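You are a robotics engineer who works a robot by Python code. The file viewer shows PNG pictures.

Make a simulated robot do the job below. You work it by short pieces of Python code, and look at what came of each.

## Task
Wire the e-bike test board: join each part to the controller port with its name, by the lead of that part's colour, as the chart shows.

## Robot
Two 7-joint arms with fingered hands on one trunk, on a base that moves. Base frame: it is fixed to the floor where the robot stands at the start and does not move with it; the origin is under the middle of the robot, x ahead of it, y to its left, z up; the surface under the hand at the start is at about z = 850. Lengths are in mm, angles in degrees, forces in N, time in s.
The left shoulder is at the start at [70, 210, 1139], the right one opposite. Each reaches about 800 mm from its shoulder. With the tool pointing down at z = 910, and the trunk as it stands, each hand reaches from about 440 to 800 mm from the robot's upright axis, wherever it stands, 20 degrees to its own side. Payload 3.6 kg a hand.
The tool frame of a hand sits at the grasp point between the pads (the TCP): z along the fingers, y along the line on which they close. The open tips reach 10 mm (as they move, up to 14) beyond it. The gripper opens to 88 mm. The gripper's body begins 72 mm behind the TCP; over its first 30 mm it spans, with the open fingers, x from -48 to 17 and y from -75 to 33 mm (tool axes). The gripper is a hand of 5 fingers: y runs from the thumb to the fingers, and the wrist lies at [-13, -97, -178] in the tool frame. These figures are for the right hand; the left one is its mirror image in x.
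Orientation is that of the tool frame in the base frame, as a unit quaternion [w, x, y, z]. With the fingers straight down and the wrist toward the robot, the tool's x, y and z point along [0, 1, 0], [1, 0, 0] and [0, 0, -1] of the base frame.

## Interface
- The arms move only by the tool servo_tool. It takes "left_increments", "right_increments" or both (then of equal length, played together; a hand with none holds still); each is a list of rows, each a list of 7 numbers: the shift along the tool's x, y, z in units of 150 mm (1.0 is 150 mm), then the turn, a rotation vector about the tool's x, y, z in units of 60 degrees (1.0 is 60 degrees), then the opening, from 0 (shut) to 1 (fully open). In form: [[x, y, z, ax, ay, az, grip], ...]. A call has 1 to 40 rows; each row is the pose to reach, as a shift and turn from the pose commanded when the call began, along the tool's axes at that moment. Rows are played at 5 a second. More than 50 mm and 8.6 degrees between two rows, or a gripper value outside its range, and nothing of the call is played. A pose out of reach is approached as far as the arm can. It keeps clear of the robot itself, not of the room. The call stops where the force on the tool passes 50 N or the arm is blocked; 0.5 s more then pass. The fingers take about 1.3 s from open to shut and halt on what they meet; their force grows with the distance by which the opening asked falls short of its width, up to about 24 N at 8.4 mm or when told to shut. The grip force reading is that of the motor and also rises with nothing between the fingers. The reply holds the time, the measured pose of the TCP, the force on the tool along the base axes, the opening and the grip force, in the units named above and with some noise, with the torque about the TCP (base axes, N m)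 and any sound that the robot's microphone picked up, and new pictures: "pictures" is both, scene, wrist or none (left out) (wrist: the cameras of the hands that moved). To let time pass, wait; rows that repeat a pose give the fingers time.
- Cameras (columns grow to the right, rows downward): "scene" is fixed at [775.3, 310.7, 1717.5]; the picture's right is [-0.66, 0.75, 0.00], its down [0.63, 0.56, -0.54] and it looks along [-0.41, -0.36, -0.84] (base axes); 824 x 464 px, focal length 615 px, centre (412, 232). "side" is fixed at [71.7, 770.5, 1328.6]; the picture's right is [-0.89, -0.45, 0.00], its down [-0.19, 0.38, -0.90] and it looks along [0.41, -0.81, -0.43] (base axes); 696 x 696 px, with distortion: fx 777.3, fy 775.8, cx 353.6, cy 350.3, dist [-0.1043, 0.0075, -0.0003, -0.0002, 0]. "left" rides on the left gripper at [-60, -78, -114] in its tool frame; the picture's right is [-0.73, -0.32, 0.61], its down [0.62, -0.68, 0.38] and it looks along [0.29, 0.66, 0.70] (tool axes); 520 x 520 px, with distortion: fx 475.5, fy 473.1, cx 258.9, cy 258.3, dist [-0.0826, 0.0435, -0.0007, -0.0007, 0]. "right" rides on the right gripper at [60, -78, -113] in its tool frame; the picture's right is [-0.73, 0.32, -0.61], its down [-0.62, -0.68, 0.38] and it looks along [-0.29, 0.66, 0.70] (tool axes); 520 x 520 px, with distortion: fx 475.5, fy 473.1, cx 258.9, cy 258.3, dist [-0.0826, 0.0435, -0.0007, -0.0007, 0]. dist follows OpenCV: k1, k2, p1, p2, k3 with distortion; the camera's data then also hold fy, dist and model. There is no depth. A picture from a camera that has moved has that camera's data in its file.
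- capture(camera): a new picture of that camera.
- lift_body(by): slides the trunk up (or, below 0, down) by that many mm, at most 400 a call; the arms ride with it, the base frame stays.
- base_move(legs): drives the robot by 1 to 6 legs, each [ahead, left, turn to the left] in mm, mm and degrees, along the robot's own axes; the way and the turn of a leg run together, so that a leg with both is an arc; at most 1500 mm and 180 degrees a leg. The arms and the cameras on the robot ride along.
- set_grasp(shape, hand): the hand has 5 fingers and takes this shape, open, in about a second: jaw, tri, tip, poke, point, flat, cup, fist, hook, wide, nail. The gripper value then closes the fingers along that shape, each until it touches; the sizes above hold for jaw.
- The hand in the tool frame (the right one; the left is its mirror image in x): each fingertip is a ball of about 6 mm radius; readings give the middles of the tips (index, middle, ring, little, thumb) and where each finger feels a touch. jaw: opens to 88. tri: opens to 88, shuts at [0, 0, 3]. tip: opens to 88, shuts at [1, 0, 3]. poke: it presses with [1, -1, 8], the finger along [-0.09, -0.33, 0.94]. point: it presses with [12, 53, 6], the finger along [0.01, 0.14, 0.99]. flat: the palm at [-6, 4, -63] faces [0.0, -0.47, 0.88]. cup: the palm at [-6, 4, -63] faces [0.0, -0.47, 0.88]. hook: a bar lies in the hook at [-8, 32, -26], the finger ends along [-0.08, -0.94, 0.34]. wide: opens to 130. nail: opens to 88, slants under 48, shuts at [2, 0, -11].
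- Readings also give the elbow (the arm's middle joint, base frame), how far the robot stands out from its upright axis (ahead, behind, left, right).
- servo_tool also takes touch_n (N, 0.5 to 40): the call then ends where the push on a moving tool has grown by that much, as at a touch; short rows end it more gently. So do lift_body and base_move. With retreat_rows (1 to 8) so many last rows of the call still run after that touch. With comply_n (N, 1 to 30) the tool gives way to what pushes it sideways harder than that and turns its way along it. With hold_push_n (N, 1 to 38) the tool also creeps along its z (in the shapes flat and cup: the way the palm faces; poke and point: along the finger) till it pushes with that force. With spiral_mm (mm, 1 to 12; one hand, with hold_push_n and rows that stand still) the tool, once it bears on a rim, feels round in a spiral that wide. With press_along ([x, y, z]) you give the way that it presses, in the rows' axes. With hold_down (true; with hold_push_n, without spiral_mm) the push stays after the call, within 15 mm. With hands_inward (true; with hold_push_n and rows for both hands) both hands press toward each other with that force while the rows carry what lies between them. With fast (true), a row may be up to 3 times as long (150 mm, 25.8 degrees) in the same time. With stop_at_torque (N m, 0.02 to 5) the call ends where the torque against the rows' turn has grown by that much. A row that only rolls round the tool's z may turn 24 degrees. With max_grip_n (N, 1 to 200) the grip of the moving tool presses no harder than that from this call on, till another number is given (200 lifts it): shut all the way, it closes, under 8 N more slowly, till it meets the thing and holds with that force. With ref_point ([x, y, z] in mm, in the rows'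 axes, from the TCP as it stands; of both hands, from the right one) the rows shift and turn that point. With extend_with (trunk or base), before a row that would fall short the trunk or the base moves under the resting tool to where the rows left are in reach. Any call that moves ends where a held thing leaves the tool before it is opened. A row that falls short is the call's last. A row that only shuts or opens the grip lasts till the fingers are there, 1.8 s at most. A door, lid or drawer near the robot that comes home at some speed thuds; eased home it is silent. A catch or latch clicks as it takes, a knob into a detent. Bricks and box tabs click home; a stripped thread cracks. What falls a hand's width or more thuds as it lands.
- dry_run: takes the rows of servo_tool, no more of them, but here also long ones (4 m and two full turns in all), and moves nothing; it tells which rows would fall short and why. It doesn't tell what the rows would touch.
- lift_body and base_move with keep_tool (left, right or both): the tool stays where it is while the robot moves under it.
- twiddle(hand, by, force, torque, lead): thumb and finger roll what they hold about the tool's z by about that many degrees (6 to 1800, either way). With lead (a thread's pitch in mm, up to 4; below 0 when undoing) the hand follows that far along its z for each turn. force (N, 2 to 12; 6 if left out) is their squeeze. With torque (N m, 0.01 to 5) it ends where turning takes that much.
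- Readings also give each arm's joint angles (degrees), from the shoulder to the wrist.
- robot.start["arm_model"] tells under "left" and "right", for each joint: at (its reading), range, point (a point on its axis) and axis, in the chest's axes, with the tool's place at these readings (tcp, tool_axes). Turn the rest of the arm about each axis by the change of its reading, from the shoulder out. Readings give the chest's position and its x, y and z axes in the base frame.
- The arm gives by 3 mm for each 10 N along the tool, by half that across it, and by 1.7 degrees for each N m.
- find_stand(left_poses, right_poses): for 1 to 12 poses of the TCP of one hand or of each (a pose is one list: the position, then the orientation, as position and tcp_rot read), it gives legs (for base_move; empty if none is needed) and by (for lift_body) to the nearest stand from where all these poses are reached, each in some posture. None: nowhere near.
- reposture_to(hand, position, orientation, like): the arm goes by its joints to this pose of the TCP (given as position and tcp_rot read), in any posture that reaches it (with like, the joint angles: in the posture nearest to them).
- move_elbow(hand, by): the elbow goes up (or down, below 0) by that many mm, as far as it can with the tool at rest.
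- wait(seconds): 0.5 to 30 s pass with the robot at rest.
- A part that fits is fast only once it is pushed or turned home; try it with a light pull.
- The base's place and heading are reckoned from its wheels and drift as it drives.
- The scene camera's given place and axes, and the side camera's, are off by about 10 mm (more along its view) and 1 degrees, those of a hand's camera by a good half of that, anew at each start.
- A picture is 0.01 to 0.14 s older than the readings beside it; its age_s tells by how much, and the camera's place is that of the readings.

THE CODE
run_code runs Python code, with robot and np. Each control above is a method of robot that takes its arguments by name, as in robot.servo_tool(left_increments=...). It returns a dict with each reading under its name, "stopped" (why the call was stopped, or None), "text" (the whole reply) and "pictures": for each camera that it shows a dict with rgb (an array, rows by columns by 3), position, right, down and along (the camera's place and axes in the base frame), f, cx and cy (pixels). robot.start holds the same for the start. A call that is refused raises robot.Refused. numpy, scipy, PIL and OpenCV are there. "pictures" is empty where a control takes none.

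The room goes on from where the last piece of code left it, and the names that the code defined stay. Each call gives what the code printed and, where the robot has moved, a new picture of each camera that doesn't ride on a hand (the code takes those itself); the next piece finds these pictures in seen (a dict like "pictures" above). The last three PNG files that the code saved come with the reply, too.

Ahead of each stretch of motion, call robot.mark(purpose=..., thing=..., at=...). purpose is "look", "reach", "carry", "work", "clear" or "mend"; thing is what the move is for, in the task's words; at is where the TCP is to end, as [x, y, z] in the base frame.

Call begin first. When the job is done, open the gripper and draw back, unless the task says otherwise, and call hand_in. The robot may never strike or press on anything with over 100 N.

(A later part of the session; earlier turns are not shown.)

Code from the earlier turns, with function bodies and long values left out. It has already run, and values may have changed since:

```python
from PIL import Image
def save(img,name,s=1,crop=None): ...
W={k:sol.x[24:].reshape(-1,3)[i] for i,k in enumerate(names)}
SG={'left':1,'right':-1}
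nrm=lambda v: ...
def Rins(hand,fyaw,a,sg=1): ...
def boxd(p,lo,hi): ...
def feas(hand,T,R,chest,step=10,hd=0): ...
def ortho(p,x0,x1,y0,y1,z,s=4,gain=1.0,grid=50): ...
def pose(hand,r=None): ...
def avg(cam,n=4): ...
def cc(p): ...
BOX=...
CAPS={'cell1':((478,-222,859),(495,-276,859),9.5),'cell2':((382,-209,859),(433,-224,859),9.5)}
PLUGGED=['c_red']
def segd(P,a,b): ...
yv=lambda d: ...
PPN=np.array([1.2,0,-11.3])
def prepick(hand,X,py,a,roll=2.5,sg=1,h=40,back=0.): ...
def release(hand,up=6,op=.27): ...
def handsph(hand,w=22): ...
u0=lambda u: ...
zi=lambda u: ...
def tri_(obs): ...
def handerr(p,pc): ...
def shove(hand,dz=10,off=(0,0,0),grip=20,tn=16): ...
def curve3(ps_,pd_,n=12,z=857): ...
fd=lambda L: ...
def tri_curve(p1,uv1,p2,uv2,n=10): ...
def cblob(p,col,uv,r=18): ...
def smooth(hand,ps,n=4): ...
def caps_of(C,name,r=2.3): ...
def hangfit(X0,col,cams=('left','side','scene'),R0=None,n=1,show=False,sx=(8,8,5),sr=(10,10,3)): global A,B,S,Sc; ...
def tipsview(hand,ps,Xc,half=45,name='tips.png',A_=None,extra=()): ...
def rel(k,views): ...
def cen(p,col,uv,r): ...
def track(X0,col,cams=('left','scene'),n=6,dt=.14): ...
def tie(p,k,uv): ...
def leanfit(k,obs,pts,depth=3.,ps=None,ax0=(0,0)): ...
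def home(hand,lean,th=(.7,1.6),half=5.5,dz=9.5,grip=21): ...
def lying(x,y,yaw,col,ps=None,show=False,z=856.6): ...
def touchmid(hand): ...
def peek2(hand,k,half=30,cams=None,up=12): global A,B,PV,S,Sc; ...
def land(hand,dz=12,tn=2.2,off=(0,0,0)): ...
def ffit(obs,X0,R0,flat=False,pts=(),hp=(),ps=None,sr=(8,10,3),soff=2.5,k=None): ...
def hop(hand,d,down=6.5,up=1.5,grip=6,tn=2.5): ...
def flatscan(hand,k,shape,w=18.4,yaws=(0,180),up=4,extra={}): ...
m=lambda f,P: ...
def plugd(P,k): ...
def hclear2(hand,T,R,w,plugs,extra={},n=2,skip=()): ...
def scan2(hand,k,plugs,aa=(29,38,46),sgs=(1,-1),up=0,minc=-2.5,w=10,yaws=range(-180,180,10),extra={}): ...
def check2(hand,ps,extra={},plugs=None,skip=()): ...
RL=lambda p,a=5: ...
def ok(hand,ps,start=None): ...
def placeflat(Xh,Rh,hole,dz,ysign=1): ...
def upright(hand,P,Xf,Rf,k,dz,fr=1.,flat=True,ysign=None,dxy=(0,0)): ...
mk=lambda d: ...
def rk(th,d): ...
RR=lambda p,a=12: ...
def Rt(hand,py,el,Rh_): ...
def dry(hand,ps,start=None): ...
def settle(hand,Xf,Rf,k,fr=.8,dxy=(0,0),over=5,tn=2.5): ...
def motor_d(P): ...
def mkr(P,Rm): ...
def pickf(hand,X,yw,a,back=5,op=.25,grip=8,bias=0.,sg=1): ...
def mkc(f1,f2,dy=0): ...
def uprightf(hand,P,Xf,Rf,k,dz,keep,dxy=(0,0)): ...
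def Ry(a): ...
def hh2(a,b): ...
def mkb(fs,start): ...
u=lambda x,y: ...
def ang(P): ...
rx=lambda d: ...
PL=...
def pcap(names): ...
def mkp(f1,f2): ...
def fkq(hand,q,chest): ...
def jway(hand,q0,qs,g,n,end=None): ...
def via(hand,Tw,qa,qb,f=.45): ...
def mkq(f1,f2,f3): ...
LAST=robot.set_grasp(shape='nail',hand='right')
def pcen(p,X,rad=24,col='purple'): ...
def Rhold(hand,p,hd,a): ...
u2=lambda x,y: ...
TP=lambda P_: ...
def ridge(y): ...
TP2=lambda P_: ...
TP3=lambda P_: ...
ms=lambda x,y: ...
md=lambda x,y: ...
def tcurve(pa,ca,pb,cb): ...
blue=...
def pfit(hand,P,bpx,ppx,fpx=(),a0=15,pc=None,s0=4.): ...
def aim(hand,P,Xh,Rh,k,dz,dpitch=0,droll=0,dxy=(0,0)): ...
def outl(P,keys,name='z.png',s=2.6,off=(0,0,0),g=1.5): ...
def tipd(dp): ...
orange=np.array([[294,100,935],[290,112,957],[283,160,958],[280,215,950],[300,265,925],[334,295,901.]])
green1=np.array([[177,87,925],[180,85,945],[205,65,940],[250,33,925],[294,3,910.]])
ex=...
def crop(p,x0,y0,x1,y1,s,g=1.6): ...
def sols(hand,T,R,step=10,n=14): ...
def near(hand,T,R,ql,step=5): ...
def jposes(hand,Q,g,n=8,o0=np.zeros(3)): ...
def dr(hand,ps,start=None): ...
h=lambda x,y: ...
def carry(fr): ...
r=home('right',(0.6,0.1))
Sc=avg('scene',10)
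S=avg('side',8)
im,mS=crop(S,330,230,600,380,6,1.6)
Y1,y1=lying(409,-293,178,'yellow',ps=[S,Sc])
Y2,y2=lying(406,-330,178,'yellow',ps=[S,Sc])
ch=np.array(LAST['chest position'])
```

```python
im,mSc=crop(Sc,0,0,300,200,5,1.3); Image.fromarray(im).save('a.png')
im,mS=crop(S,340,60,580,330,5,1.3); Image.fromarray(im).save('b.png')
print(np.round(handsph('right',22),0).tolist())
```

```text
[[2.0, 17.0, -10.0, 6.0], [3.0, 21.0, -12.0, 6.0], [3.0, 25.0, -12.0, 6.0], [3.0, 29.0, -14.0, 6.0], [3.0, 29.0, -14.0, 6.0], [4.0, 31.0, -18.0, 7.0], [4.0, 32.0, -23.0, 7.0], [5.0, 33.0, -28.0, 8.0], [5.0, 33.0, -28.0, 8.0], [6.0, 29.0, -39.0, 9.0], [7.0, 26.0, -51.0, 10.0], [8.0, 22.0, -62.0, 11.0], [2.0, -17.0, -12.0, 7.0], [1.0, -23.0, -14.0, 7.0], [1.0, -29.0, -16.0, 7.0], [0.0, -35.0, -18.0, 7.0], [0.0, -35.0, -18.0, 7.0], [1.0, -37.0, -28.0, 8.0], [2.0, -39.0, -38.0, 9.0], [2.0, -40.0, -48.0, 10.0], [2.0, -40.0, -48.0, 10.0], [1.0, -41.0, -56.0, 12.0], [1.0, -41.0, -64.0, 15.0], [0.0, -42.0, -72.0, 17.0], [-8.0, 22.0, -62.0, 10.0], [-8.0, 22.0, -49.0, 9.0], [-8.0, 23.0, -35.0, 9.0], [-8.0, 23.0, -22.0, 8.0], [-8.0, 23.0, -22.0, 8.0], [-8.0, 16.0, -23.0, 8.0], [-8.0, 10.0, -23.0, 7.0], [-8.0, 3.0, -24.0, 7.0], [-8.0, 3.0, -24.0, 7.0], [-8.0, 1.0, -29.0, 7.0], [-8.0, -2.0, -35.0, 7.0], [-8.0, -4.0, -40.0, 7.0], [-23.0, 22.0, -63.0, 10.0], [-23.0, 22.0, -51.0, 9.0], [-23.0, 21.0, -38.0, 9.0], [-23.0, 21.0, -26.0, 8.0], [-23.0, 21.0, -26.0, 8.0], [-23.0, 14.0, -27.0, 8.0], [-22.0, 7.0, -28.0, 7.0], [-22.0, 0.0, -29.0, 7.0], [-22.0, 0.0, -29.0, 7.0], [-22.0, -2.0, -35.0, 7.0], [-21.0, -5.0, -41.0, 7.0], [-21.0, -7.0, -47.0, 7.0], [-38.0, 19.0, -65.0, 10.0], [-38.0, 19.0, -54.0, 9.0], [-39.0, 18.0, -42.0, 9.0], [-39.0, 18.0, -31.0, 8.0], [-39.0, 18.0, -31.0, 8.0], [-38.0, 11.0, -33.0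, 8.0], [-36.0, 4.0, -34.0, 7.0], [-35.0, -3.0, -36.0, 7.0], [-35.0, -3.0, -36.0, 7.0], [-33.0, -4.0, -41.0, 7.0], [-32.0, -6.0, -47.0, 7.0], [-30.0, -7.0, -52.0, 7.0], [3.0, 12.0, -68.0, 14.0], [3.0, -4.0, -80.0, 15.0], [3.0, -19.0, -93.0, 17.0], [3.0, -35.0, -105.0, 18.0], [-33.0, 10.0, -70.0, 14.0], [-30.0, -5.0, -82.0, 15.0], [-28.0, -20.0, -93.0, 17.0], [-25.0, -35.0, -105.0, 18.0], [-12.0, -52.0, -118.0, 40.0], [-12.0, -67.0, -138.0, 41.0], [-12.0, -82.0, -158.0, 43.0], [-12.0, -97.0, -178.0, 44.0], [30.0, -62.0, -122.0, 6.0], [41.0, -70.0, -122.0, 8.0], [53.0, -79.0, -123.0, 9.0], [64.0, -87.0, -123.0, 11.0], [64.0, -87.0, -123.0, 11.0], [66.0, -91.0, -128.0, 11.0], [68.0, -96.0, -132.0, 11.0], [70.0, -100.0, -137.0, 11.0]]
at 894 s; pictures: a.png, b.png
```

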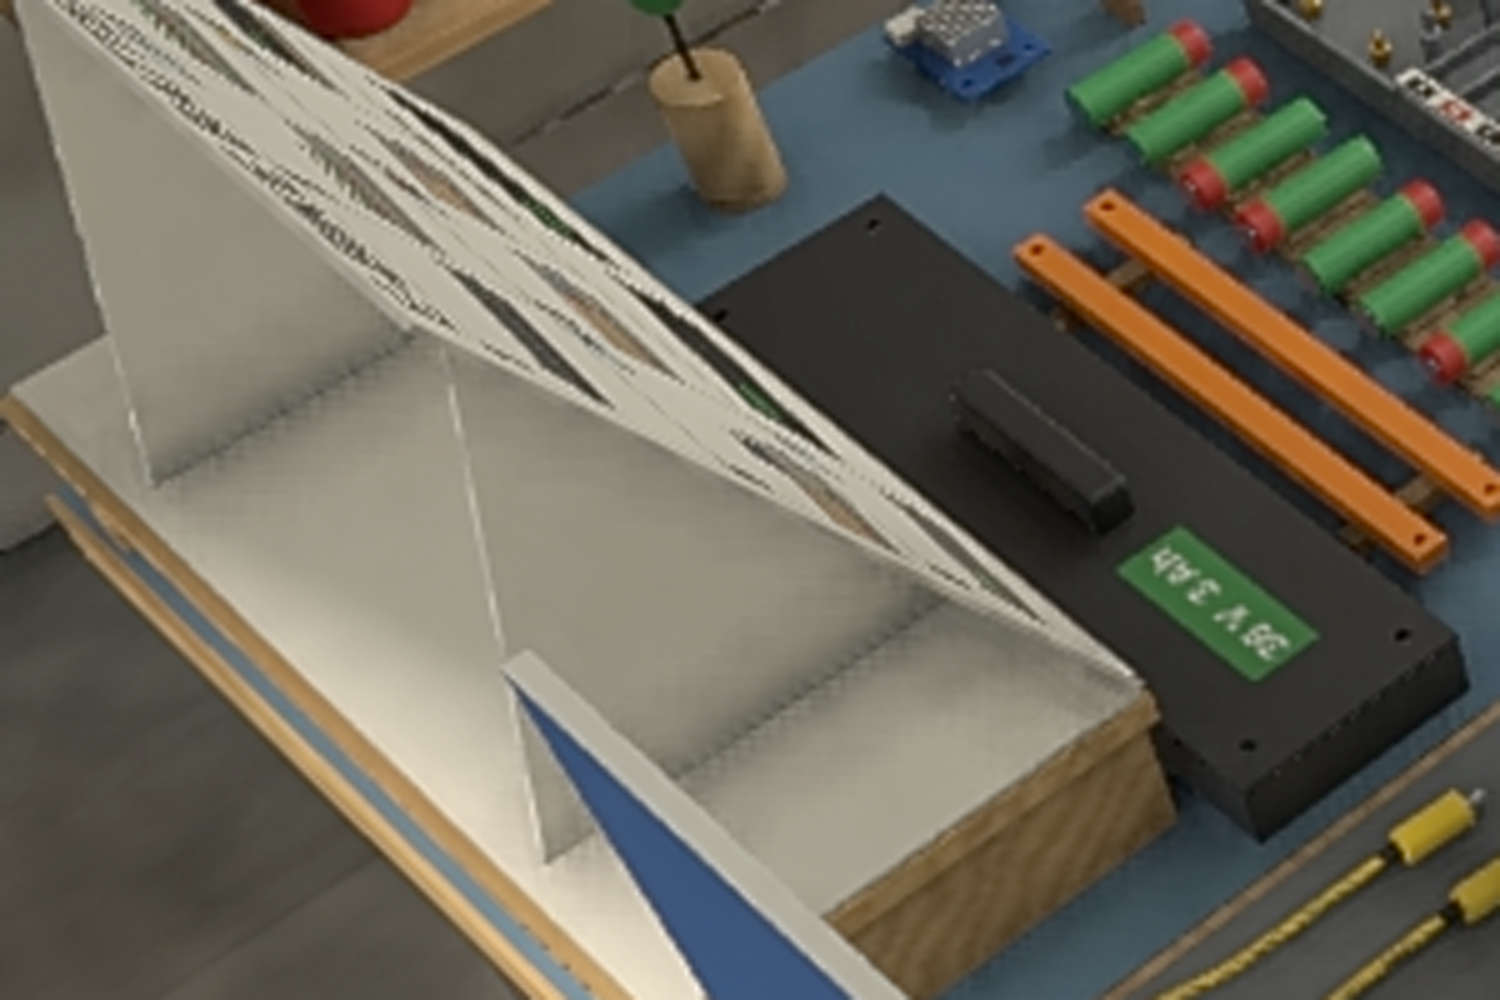

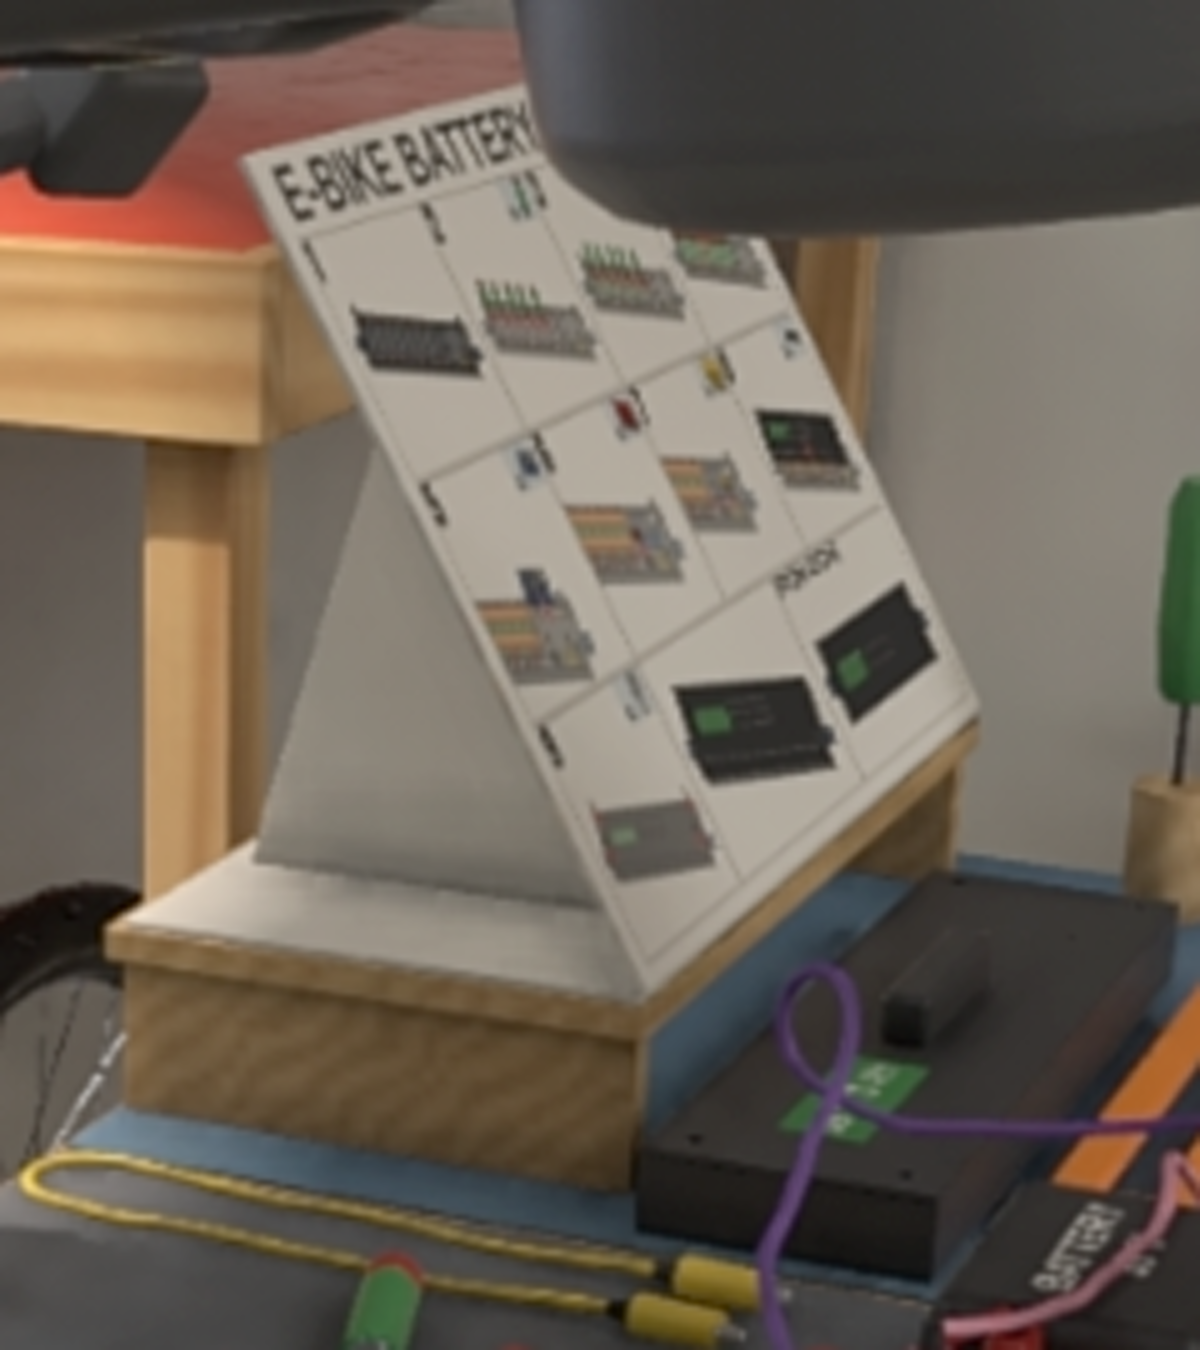

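```python
sb=tri_([(Sc,mSc(1143,683)),(S,mS(643,990))]); st_=tri_([(Sc,mSc(415,332)),(S,mS(247,158))]); print(sb,st_)
print(tri_([(Sc,mSc(1466,630)),(S,mS(938,1197))]), tri_([(Sc,mSc(1243,790)),(S,mS(638,1160))]))
sg_u=nrm((st_-sb)*[1,0,1]); sg_n=np.array([-sg_u[2],0,sg_u[0]]); sgL=np.linalg.norm((st_-sb)*[1,0,1]); sgy=max(sb[1],st_[1])
def signd(P):
    Q=np.c_[(P-sb)@sg_u,(P-sb)@sg_n,P[:,1]]; return boxd(Q,(0,-6,-900),(sgL,0,sgy))
def clear(hand,T,R,E,Wr,chest):
    ch=np.array(chest); P=np.linspace(E,Wr,5); rad=np.array([62,52,46,44,46])
    cm=T+R@np.array([-SG[hand]*67,-94,-130]); P=np.r_[P,[T+R@np.array([SG[hand]*10,-20,-90])],[T+R@np.array([SG[hand]*12,-55,-122])],[cm]]; rad=np.r_[rad,35,45,20]
    d=np.array([boxd(P-ch,(-100,-130,-150),(140,130,300)),boxd(P-ch,(-200,-90,-900),(20,90,0)),boxd(P,(645,-290,850),(660,285,1180)),boxd(P,(50,-900,0),(330,350,890)),boxd(P,(50,-900,0),(650,350,850)),boxd(P,(458,-900,850),(700,-387,928)),signd(P)])
    d[3,5:]=99; return np.min(d-rad)
del BOX['stand2']
PL['y1']=(Y1,y1); PL['y2']=(Y2,y2)
for dz in (0,-60):
    for yaw in (178,168,158):
        for a in (16,22,27):
            T_,R_=prepick('right',Y1-yv(yaw)*3,yaw,a,2,1,-4); f=feas('right',T_,R_,ch+[0,0,dz],8); f2=feas('right',T_+[0,0,80],R_,ch+[0,0,dz],8)
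            H=handsph('right',22); P_=T_+H[:,:3]@R_.T
            print(dz,yaw,'a%d m%d/%d %s'%(a,f[0],f2[0],f[1].round().astype(int).tolist()),'sign',(signd(P_)-H[:,3]).min().round(),hclear2('right',T_,R_,22,PLUGGED,{**pcap(['y2']),'pl1':ex['pl1']},4,('mat',)))
```

```text
[ 461.48 -398.27  925.65] [ 612.16 -399.31 1183.22]
[ 348.87 -369.98  882.66] [ 450.7  -374.85  876.15]
0 178 a16 m-4/26 [60, 39, -122, 48, -25, 57, 72] sign -2.0 [(-5.5, 'y2', 15), (12.9, 'stand', 68), (19.1, 'cell1', 50), (25.0, 'cell2', 7)]
0 178 a22 m-21/17 [60, 32, -129, 36, -16, 66, 71] sign -18.0 [(-5.8, 'y2', 15), (9.6, 'stand', 68), (15.7, 'cell1', 50), (24.5, 'cell2', 7)]
Traceback (most recent call last):
  File "code528", line 18, in <module>
    print(dz,yaw,'a%d m%d/%d %s'%(a,f[0],f2[0],f[1].round().astype(int).tolist()),'sign',(signd(P_)-H[:,3]).min().round(),hclear2('right',T_,R_,22,PLUGGED,{**pcap(['y2']),'pl1':ex['pl1']},4,('mat',)))
                                               ^^^^^^^^^^
AttributeError: 'NoneType' object has no attribute 'round'
at 894 s; pictures: none, as the robot has not moved
```

```python
im,mSc=crop(Sc,420,160,620,330,7.5,1.8); Image.fromarray(im).save('a.png')
im,mS=crop(S,350,340,600,540,6.4,1.6); Image.fromarray(im).save('b.png')
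print(green1.round(),blue.round(),orange.round(),ex['ws'],ex['pl1'])
```

```text
[[177.  87. 925.]
 [180.  85. 945.]
 [205.  65. 940.]
 [250.  33. 925.]
 [294.   3. 910.]] [[294.  64. 935.]
 [310.  70. 952.]
 [345.  85. 954.]
 [400. 118. 917.]
 [440. 157. 880.]
 [458. 147. 869.]
 [452. 125. 885.]
 [410. 135. 910.]
 [350. 160. 940.]
 [300. 183. 945.]
 [285. 188. 925.]] [[294. 100. 935.]
 [290. 112. 957.]
 [283. 160. 958.]
 [280. 215. 950.]
 [300. 265. 925.]
 [334. 295. 901.]] (array([297.,  -3., 948.]), array([ 425.,  215., 1095.]), 2.5) (array([294.41, -44.21, 961.56]), array([ 363.  , -228.78,  988.23]), 5)
at 894 s; pictures: a.png, b.png
```

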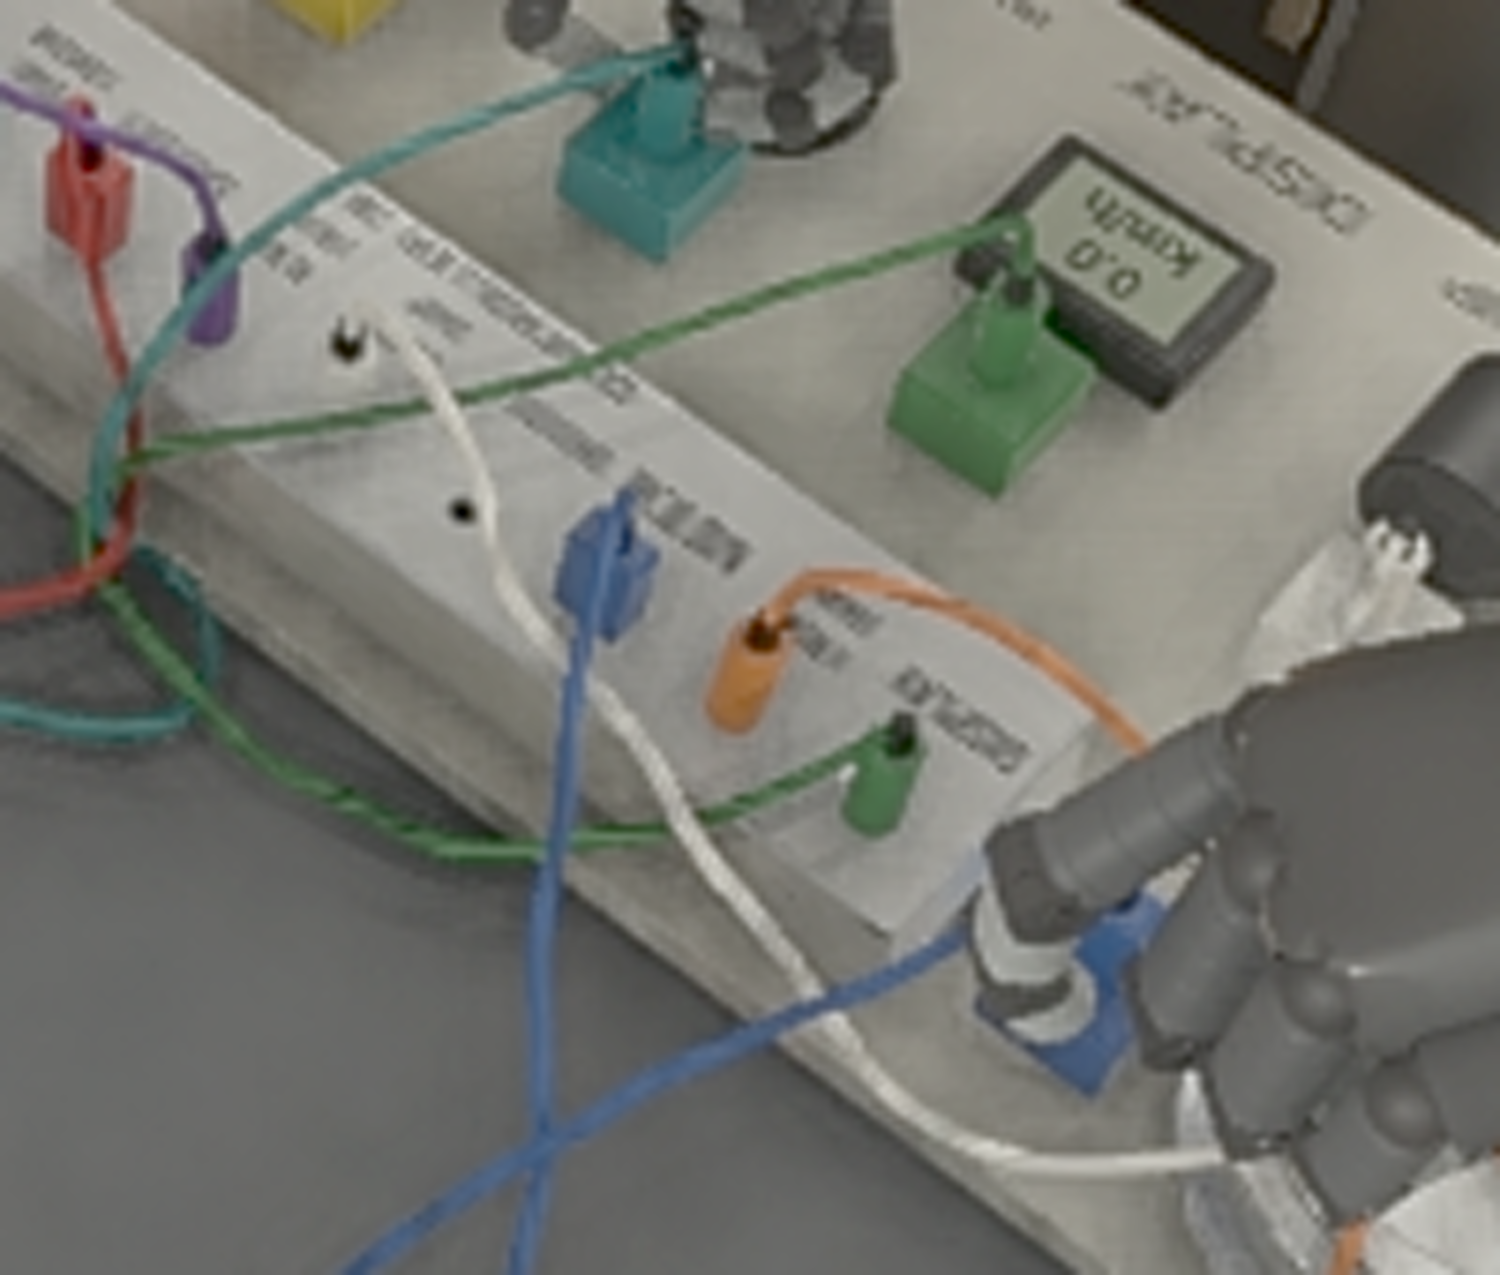

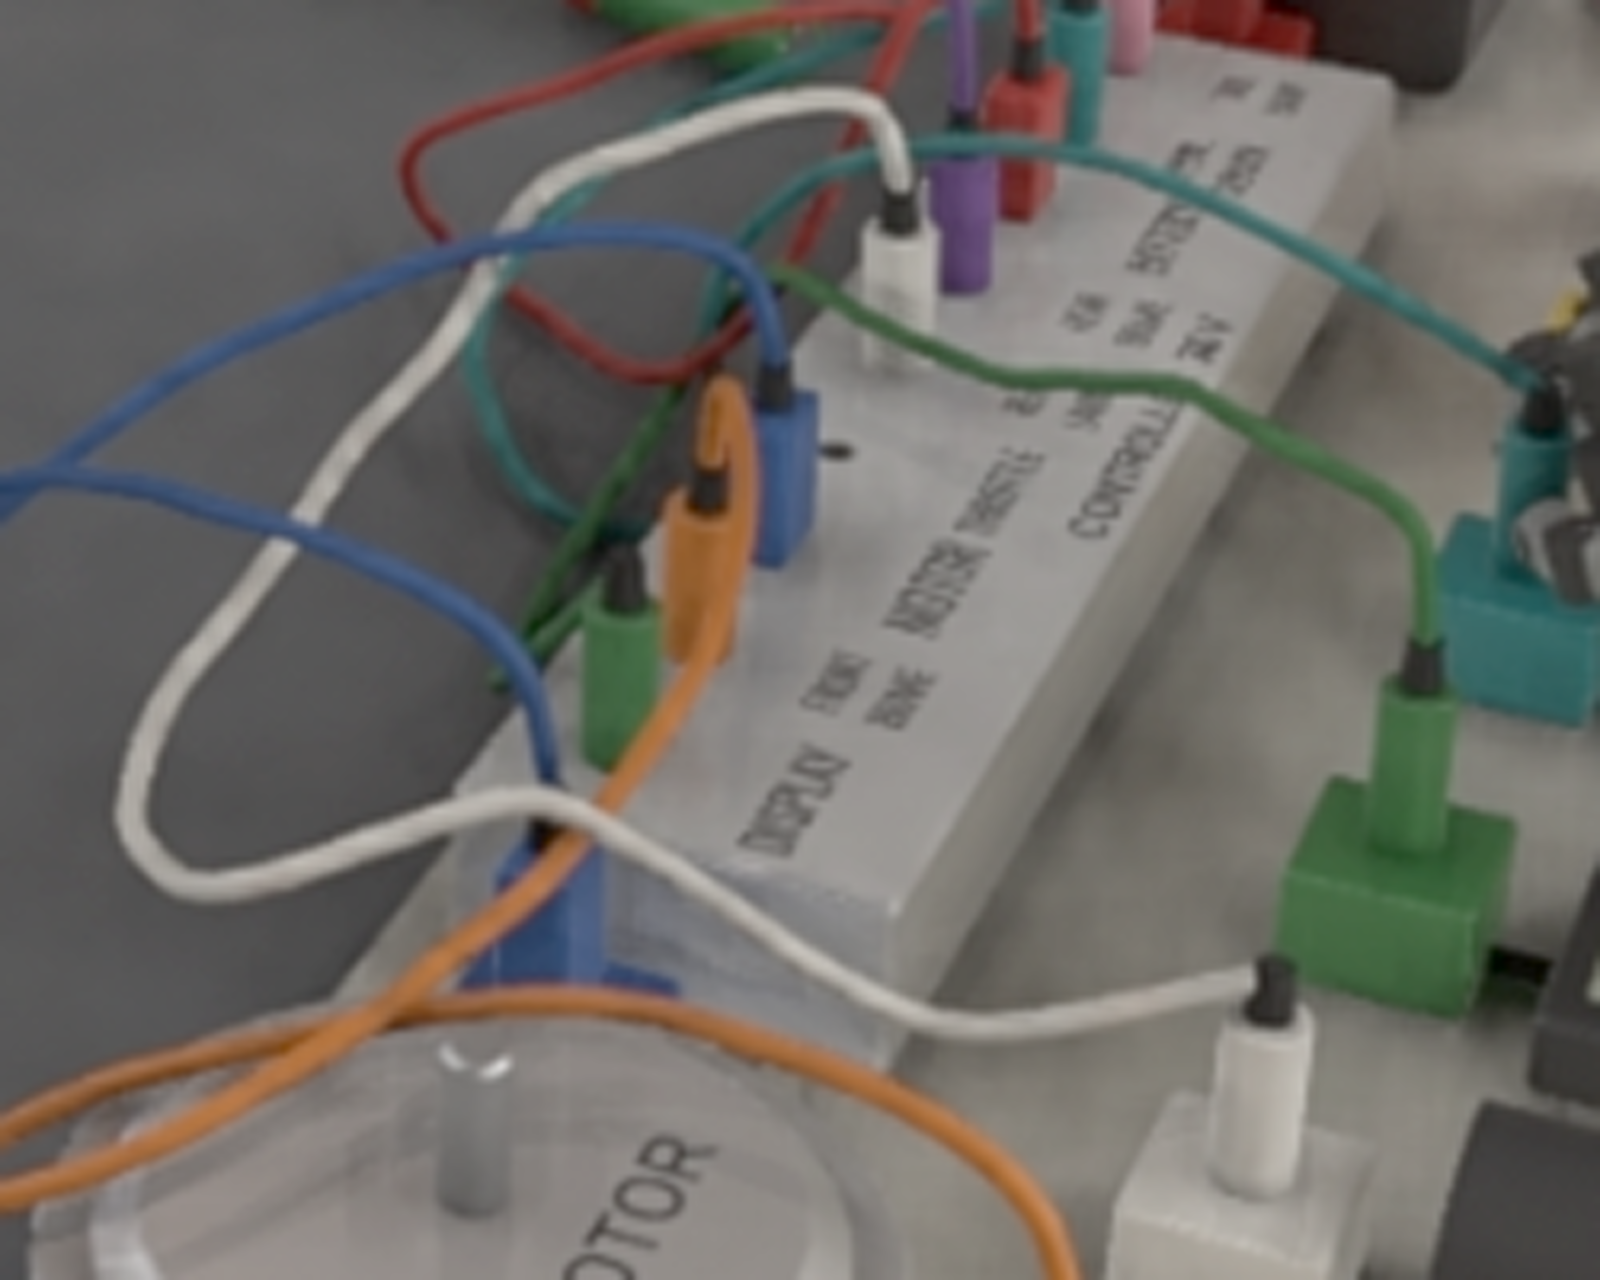

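```python
def tc(a,b): return tcurve(Sc,[mSc(*p) for p in a],S,np.array([mS(*p) for p in b]))
wh=tc([(365,308),(405,345),(445,405),(480,475),(500,575),(535,630),(610,710),(680,820),(770,945),(850,1045),(940,1135),(1030,1163),(1200,1160)],
      [(898,190),(885,120),(840,95),(760,105),(660,145),(560,175),(500,240),(440,350),(340,465),(260,590),(170,700),(125,810),(165,875),(220,893),(350,850),(500,800),(600,820)])
gr=tc([(150,452),(260,432),(350,415),(440,400),(520,385),(600,360),(700,320),(850,270),(1000,222)],[(770,272),(830,300),(900,340),(1010,378),(1100,380),(1180,385),(1270,435),(1380,490),(1420,540),(1425,640)])
te=tc([(670,55),(560,85),(450,125),(350,175),(260,245),(180,320),(125,400),(100,470)],[(1535,385),(1450,340),(1300,245),(1150,175),(1020,142),(900,150),(820,170),(750,225),(715,285),(700,340)])
bl=tc([(622,500),(605,560),(580,650),(560,780),(540,950)],[(778,365),(760,290),(700,245),(600,232),(480,250),(330,305),(170,385),(50,475)])
print(wh.round(),gr.round(),te.round(),bl.round(),sep='\n')
```

```text
[[300.  -0. 950.   0.]
 [307.  15. 958.   0.]
 [315.  31. 961.   0.]
 [323.  47. 960.   0.]
 [337.  64. 958.   0.]
 [339.  75. 953.   0.]
 [340.  96. 946.   0.]
 [345. 119. 936.   0.]
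 [349. 146. 925.   0.]
 [352. 169. 917.   0.]
 [340. 189. 888.   0.]
 [342. 208. 904.   0.]
 [332. 234. 928.   0.]]
[[329. -31. 896.   1.]
 [313. -14. 904.   0.]
 [298.  -2. 907.   0.]
 [285.  12. 912.   0.]
 [274.  24. 918.   0.]
 [260.  34. 923.   0.]
 [244.  47. 932.   0.]
 [219.  65. 943.   0.]
 [182.  79. 936.   1.]]
[[184.  -6. 923.   0.]
 [210. -17. 927.   0.]
 [239. -25. 932.   0.]
 [265. -32. 934.   0.]
 [291. -35. 930.   0.]
 [312. -39. 922.   0.]
 [329. -39. 908.   0.]
 [338. -37. 894.   0.]]
[[301.  68. 949.   0.]
 [319.  76. 956.   0.]
 [338.  85. 954.   0.]
 [359.  98. 946.   0.]
 [384. 115. 932.   0.]]
at 894 s; pictures: none, as the robot has not moved
```

```python
wh=np.r_[[[294.4,-7.9,935]],wh[:10,:3],[[345,215,915],[325,235,930],[285,225,935],[230,205,915],[180,184,922]]]
gr=np.r_[gr[:8,:3],[[185,82,945],[177,87,925]]]; te=te[:,:3]
bl=np.r_[[[294.4,64.2,935]],bl[:,:3],blue[3:]]
pu=np.array([[294.4,-44.2,935],[300,-48,952],[305,-59,958],[315,-76,963],[322,-93,974],[326,-122,979],[335,-190,985],[363,-229,988],[345,-235,975],[325,-215,965],[260,-250,965],[195,-285,960],[177,-293.7,925]])
print(tc.__name__)
CORD={'wh':wh,'gr':gr,'te':te,'bl':bl,'or':orange,'pu':pu}
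ex={}
for k,C in CORD.items(): ex.update(caps_of(np.array(C,float),k+'_'))
def cordclear(hand,T,R,w,ks=None):
    H=handsph(hand,w); P=T+H[:,:3]@R.T; out={}
    for k,C in CORD.items():
        if ks and k not in ks: continue
        C=np.array(C,float); x=np.min([segd(P,C[i],C[i+1]) for i in range(len(C)-1)],0)-2.3-H[:,3]; out[k]=(int(round(x.min())),int(x.argmin()))
    return out
def scan3(hand,k,aa,sgs=(1,),up=3,minc=0,yaws=range(-180,180,10),cmax=6):
    for sg in sgs:
        for a in aa:
            for y in yaws:
                R=Rins(hand,y,a,sg); T=W[k]+[0,0,14.4+up-4]-R@(PPN*[-SG[hand],1,1]); c=hclear2(hand,T,R,10,PLUGGED,{},1,(k,'ctl') if False else (k,))[0]
                if c[0]<minc: continue
                f=min(feas(hand,T,R,ch,15)[0],feas(hand,T+[0,0,50],R,ch,15)[0])
                if f>3: print(hand,k,'sg',sg,'a',a,'hd',y,'m%d'%f,c,{k_:v for k_,v in cordclear(hand,T,R,10).items() if v[0]<cmax})
for hand in ('right','left'): scan3(hand,'c_yellow',(28,38,48,58),(1,-1),up=7,minc=-1)
```

```text
tc
right c_yellow sg 1 a 28 hd 70 m40 (-0.3, 'in_c_purple', 62) {'wh': (-1, 47), 'gr': (-6, 6), 'te': (-5, 61), 'pu': (-33, 69)}
right c_yellow sg 1 a 28 hd 100 m19 (-0.3, 'in_c_white', 60) {'wh': (-5, 47), 'gr': (-5, 3), 'te': (-2, 60), 'pu': (1, 61)}
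right c_yellow sg 1 a 38 hd 50 m32 (-0.6, 'in_c_white', 18) {'wh': (1, 19), 'gr': (-8, 7), 'te': (2, 22), 'pu': (-6, 23)}
right c_yellow sg 1 a 38 hd 60 m37 (-0.3, 'in_c_teal', 74) {'wh': (2, 47), 'gr': (-7, 6), 'pu': (-11, 68)}
right c_yellow sg 1 a 38 hd 70 m41 (9.1, 'in_c_white', 35) {'wh': (0, 47), 'gr': (-8, 6), 'pu': (-13, 69)}
right c_yellow sg 1 a 38 hd 80 m39 (7.7, 'in_c_white', 60) {'wh': (-3, 47), 'gr': (-7, 5), 'pu': (-5, 62)}
right c_yellow sg 1 a 38 hd 90 m28 (3.6, 'in_c_white', 60) {'wh': (-4, 47), 'gr': (-6, 5), 'te': (5, 11), 'pu': (2, 62)}
right c_yellow sg 1 a 38 hd 100 m24 (1.3, 'in_c_white', 60) {'wh': (-5, 47), 'gr': (-6, 3), 'te': (3, 11)}
right c_yellow sg 1 a 48 hd 50 m32 (2.0, 'in_c_white', 19) {'wh': (1, 19), 'gr': (-6, 7), 'pu': (1, 23)}
right c_yellow sg 1 a 48 hd 60 m36 (7.4, 'in_c_white', 19) {'wh': (1, 47), 'gr': (-7, 6), 'pu': (2, 68)}
right c_yellow sg 1 a 48 hd 70 m38 (9.5, 'ctl', 0) {'wh': (0, 47), 'gr': (-8, 6), 'pu': (-5, 73)}
right c_yellow sg 1 a 48 hd 80 m38 (9.5, 'ctl', 0) {'wh': (-1, 47), 'gr': (-8, 5)}
right c_yellow sg 1 a 48 hd 90 m29 (8.2, 'in_c_white', 60) {'wh': (-1, 47), 'gr': (-7, 5)}
right c_yellow sg 1 a 48 hd 100 m24 (4.9, 'in_c_white', 10) {'wh': (-2, 47), 'gr': (-6, 3)}
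right c_yellow sg 1 a 48 hd 110 m18 (-0.9, 'in_c_white', 10) {'wh': (-3, 60), 'gr': (-6, 3)}
right c_yellow sg 1 a 58 hd 40 m29 (-0.7, 'in_c_white', 18) {'wh': (-2, 19), 'gr': (1, 7), 'bl': (1, 51)}
right c_yellow sg 1 a 58 hd 50 m33 (4.5, 'in_c_blue', 39) {'wh': (0, 58), 'gr': (-3, 7), 'bl': (1, 51)}
right c_yellow sg 1 a 58 hd 60 m37 (8.0, 'in_c_blue', 39) {'wh': (1, 47), 'gr': (-5, 6), 'bl': (4, 51), 'pu': (-4, 79)}
right c_yellow sg 1 a 58 hd 70 m36 (9.6, 'ctl', 0) {'wh': (1, 47), 'gr': (-7, 6), 'pu': (0, 75)}
right c_yellow sg 1 a 58 hd 80 m34 (9.6, 'ctl', 0) {'wh': (1, 47), 'gr': (-8, 5)}
right c_yellow sg 1 a 58 hd 90 m26 (9.6, 'ctl', 0) {'wh': (2, 47), 'gr': (-7, 5)}
right c_yellow sg 1 a 58 hd 100 m23 (8.8, 'in_c_white', 10) {'wh': (1, 60), 'gr': (-7, 3)}
right c_yellow sg 1 a 58 hd 110 m19 (4.0, 'in_c_white', 10) {'wh': (-2, 60), 'gr': (-7, 3)}
right c_yellow sg 1 a 58 hd 120 m12 (0.6, 'in_c_white', 10) {'wh': (-4, 60), 'gr': (-7, 2)}
right c_yellow sg -1 a 48 hd 120 m30 (0.9, 'in_c_white', 47) {'wh': (4, 60), 'gr': (-7, 13), 'pu': (-13, 67)}
right c_yellow sg -1 a 48 hd 130 m34 (2.8, 'in_c_white', 19) {'wh': (3, 19), 'gr': (-6, 13), 'pu': (-19, 68)}
right c_yellow sg -1 a 58 hd 120 m26 (0.6, 'in_c_white', 46) {'wh': (-2, 60), 'gr': (-7, 13), 'pu': (1, 66)}
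right c_yellow sg -1 a 58 hd 130 m29 (5.8, 'in_c_white', 18) {'wh': (-2, 11), 'gr': (-6, 13), 'pu': (-3, 68)}
right c_yellow sg -1 a 58 hd 140 m32 (-0.3, 'in_c_white', 18) {'wh': (-4, 11), 'gr': (-5, 13), 'pu': (-3, 68)}
left c_yellow sg 1 a 28 hd -100 m17 (-0.3, 'in_c_blue', 60) {'wh': (-8, 23), 'gr': (1, 27), 'bl': (-12, 68), 'or': (4, 61)}
left c_yellow sg 1 a 28 hd -70 m37 (-0.3, 'in_c_orange', 62) {'wh': (-4, 79), 'gr': (-5, 5), 'bl': (1, 23), 'or': (-13, 62)}
left c_yellow sg 1 a 38 hd -100 m19 (1.3, 'in_c_blue', 60) {'wh': (-12, 23), 'gr': (0, 27), 'bl': (-8, 62)}
left c_yellow sg 1 a 38 hd -90 m28 (3.6, 'in_c_blue', 60) {'wh': (-16, 23), 'gr': (-1, 27), 'bl': (-10, 23)}
left c_yellow sg 1 a 38 hd -80 m31 (7.7, 'in_c_blue', 60) {'wh': (-7, 23), 'gr': (-4, 3), 'bl': (-16, 23), 'or': (2, 62)}
left c_yellow sg 1 a 38 hd -70 m39 (9.1, 'in_c_blue', 35) {'wh': (3, 23), 'gr': (-7, 6), 'bl': (-9, 74), 'or': (-3, 63)}
left c_yellow sg 1 a 38 hd -60 m35 (5.1, 'in_c_orange', 23) {'wh': (4, 55), 'gr': (-9, 7), 'bl': (-4, 22), 'or': (-7, 68)}
left c_yellow sg 1 a 38 hd -50 m30 (0.0, 'in_c_blue', 18) {'wh': (4, 55), 'gr': (-7, 2), 'bl': (-3, 77), 'or': (-9, 68)}
left c_yellow sg 1 a 48 hd -110 m15 (-0.9, 'in_c_blue', 10) {'wh': (-3, 23), 'gr': (2, 27), 'bl': (-9, 60)}
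left c_yellow sg 1 a 48 hd -100 m22 (4.8, 'in_c_blue', 10) {'wh': (-12, 23), 'gr': (-1, 27), 'bl': (-6, 61)}
left c_yellow sg 1 a 48 hd -90 m30 (8.2, 'in_c_blue', 60) {'wh': (-16, 23), 'gr': (-2, 3), 'bl': (-4, 23)}
left c_yellow sg 1 a 48 hd -80 m30 (9.5, 'ctl', 0) {'wh': (-8, 23), 'gr': (-5, 5), 'bl': (-12, 23)}
left c_yellow sg 1 a 48 hd -70 m37 (9.5, 'ctl', 0) {'wh': (-2, 55), 'gr': (-8, 5), 'bl': (-15, 23)}
left c_yellow sg 1 a 48 hd -60 m33 (7.4, 'in_c_blue', 19) {'wh': (-2, 55), 'gr': (-7, 5), 'bl': (-12, 22)}
left c_yellow sg 1 a 48 hd -50 m29 (2.1, 'in_c_blue', 19) {'wh': (-3, 55), 'gr': (-7, 2), 'bl': (-8, 21), 'or': (-12, 75)}
left c_yellow sg 1 a 58 hd -120 m14 (0.6, 'in_c_blue', 10) {'wh': (-1, 61), 'gr': (3, 27), 'bl': (-3, 11)}
left c_yellow sg 1 a 58 hd -110 m15 (4.0, 'in_c_blue', 10) {'wh': (1, 47), 'gr': (0, 27), 'bl': (-1, 60)}
left c_yellow sg 1 a 58 hd -100 m22 (8.7, 'in_c_blue', 10) {'wh': (-6, 23), 'gr': (-1, 27), 'bl': (3, 60)}
left c_yellow sg 1 a 58 hd -90 m28 (9.6, 'ctl', 0) {'wh': (-13, 22), 'gr': (-2, 3), 'bl': (5, 61)}
left c_yellow sg 1 a 58 hd -80 m28 (9.6, 'ctl', 0) {'wh': (-12, 22), 'gr': (-5, 5), 'bl': (-2, 23)}
left c_yellow sg 1 a 58 hd -70 m35 (9.6, 'ctl', 0) {'wh': (-6, 55), 'gr': (-8, 5), 'bl': (-8, 23)}
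left c_yellow sg 1 a 58 hd -60 m33 (8.0, 'in_c_white', 39) {'wh': (-6, 54), 'gr': (-7, 3), 'bl': (-12, 22)}
left c_yellow sg 1 a 58 hd -50 m29 (4.6, 'in_c_white', 39) {'wh': (-8, 53), 'gr': (-7, 2), 'bl': (-14, 21)}
left c_yellow sg 1 a 58 hd -40 m26 (-0.7, 'in_c_blue', 18) {'wh': (-9, 53), 'gr': (-7, 2), 'bl': (-10, 21)}
left c_yellow sg 1 a 58 hd 60 m9 (0.6, 'in_c_white', 10) {'wh': (-8, 50), 'gr': (-5, 17)}
left c_yellow sg -1 a 48 hd -130 m32 (2.8, 'in_c_blue', 19) {'wh': (-13, 60), 'bl': (-8, 65), 'or': (-10, 68)}
left c_yellow sg -1 a 48 hd -120 m28 (-0.8, 'in_c_blue', 35) {'wh': (-12, 60), 'bl': (-5, 61), 'or': (-15, 68)}
left c_yellow sg -1 a 58 hd -140 m30 (-0.4, 'in_c_blue', 18) {'wh': (-14, 65), 'bl': (-5, 65), 'or': (4, 68)}
left c_yellow sg -1 a 58 hd -130 m26 (5.4, 'in_c_blue', 35) {'wh': (-14, 60), 'bl': (-15, 65), 'or': (-1, 68)}
left c_yellow sg -1 a 58 hd -120 m23 (0.8, 'in_c_blue', 46) {'wh': (-12, 60), 'bl': (-10, 65), 'or': (-1, 68)}
at 894 s; pictures: none, as the robot has not moved
```

```python
for hand in ('right','left'): scan3(hand,'p_yellow',(22,28,34),(1,),up=3,minc=0,cmax=15)
im,mSc=crop(Sc,300,60,480,270,6.5,1.8); Image.fromarray(im).save('a.png')
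im,mS=crop(S,400,240,660,430,6,1.6); Image.fromarray(im).save('b.png')
```

```text
right p_yellow sg 1 a 22 hd -20 m6 (8.1, 'thr', 17) {}
right p_yellow sg 1 a 22 hd -10 m18 (8.1, 'thr', 10) {}
right p_yellow sg 1 a 22 hd 0 m12 (6.5, 'thr', 9) {}
right p_yellow sg 1 a 22 hd 10 m12 (5.9, 'thr', 9) {}
right p_yellow sg 1 a 22 hd 20 m12 (5.9, 'thr', 9) {}
right p_yellow sg 1 a 28 hd -20 m9 (9.8, 'thr', 17) {}
right p_yellow sg 1 a 28 hd -10 m24 (11.3, 'thr', 9) {}
right p_yellow sg 1 a 28 hd 0 m23 (9.5, 'thr', 9) {}
right p_yellow sg 1 a 28 hd 10 m22 (8.9, 'thr', 9) {}
right p_yellow sg 1 a 28 hd 20 m23 (7.8, 'thr', 7) {}
right p_yellow sg 1 a 28 hd 70 m26 (0.1, 'in_p_pink', 63) {'pu': (-20, 71)}
right p_yellow sg 1 a 34 hd -20 m13 (11.5, 'thr', 17) {}
right p_yellow sg 1 a 34 hd -10 m20 (14.0, 'thr', 17) {}
right p_yellow sg 1 a 34 hd 0 m19 (12.5, 'thr', 9) {}
right p_yellow sg 1 a 34 hd 10 m19 (11.5, 'thr', 7) {}
right p_yellow sg 1 a 34 hd 20 m19 (9.6, 'thr', 7) {}
right p_yellow sg 1 a 34 hd 30 m20 (8.4, 'thr', 7) {}
right p_yellow sg 1 a 34 hd 40 m22 (7.8, 'thr', 7) {}
right p_yellow sg 1 a 34 hd 50 m23 (5.3, 'in_p_purple', 79) {'pu': (8, 71)}
right p_yellow sg 1 a 34 hd 60 m26 (5.4, 'in_p_purple', 79) {'pu': (-1, 71)}
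right p_yellow sg 1 a 34 hd 70 m28 (5.5, 'batt', 79) {'pu': (-5, 71)}
right p_yellow sg 1 a 34 hd 120 m15 (0.6, 'in_c_pink', 73) {'pu': (-26, 71)}
right p_yellow sg 1 a 34 hd 150 m6 (2.2, 'in_c_teal', 68) {'pu': (-26, 70)}
left p_yellow sg 1 a 22 hd -20 m3 (5.9, 'thr', 9) {}
left p_yellow sg 1 a 28 hd -70 m26 (0.0, 'in_p_teal', 63) {'gr': (-1, 70), 'te': (-6, 68)}
left p_yellow sg 1 a 28 hd -40 m26 (6.0, 'thr', 7) {'te': (13, 68)}
left p_yellow sg 1 a 28 hd -30 m26 (6.6, 'thr', 7) {}
left p_yellow sg 1 a 28 hd -20 m11 (7.8, 'thr', 7) {}
left p_yellow sg 1 a 34 hd -130 m14 (1.5, 'in_c_red', 68) {'te': (8, 77), 'pu': (-16, 70)}
left p_yellow sg 1 a 34 hd -100 m32 (0.7, 'in_c_white', 75) {'wh': (0, 71), 'gr': (-10, 75), 'te': (-5, 68), 'pu': (14, 69)}
left p_yellow sg 1 a 34 hd -90 m38 (1.4, 'ctl', 75) {'wh': (10, 71), 'gr': (-4, 77), 'te': (-4, 68)}
left p_yellow sg 1 a 34 hd -80 m39 (1.4, 'ctl', 75) {'gr': (6, 78), 'te': (-1, 68)}
left p_yellow sg 1 a 34 hd -70 m35 (6.8, 'thr', 6) {'gr': (14, 70), 'te': (2, 68)}
left p_yellow sg 1 a 34 hd -60 m32 (5.2, 'in_p_green', 79) {'gr': (13, 79), 'te': (4, 68)}
left p_yellow sg 1 a 34 hd -50 m30 (5.2, 'in_p_green', 79) {'gr': (13, 79), 'te': (8, 68)}
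left p_yellow sg 1 a 34 hd -40 m29 (7.8, 'thr', 7) {}
left p_yellow sg 1 a 34 hd -30 m29 (8.4, 'thr', 7) {}
left p_yellow sg 1 a 34 hd -20 m20 (9.6, 'thr', 7) {}
at 894 s; pictures: a.png, b.png
```

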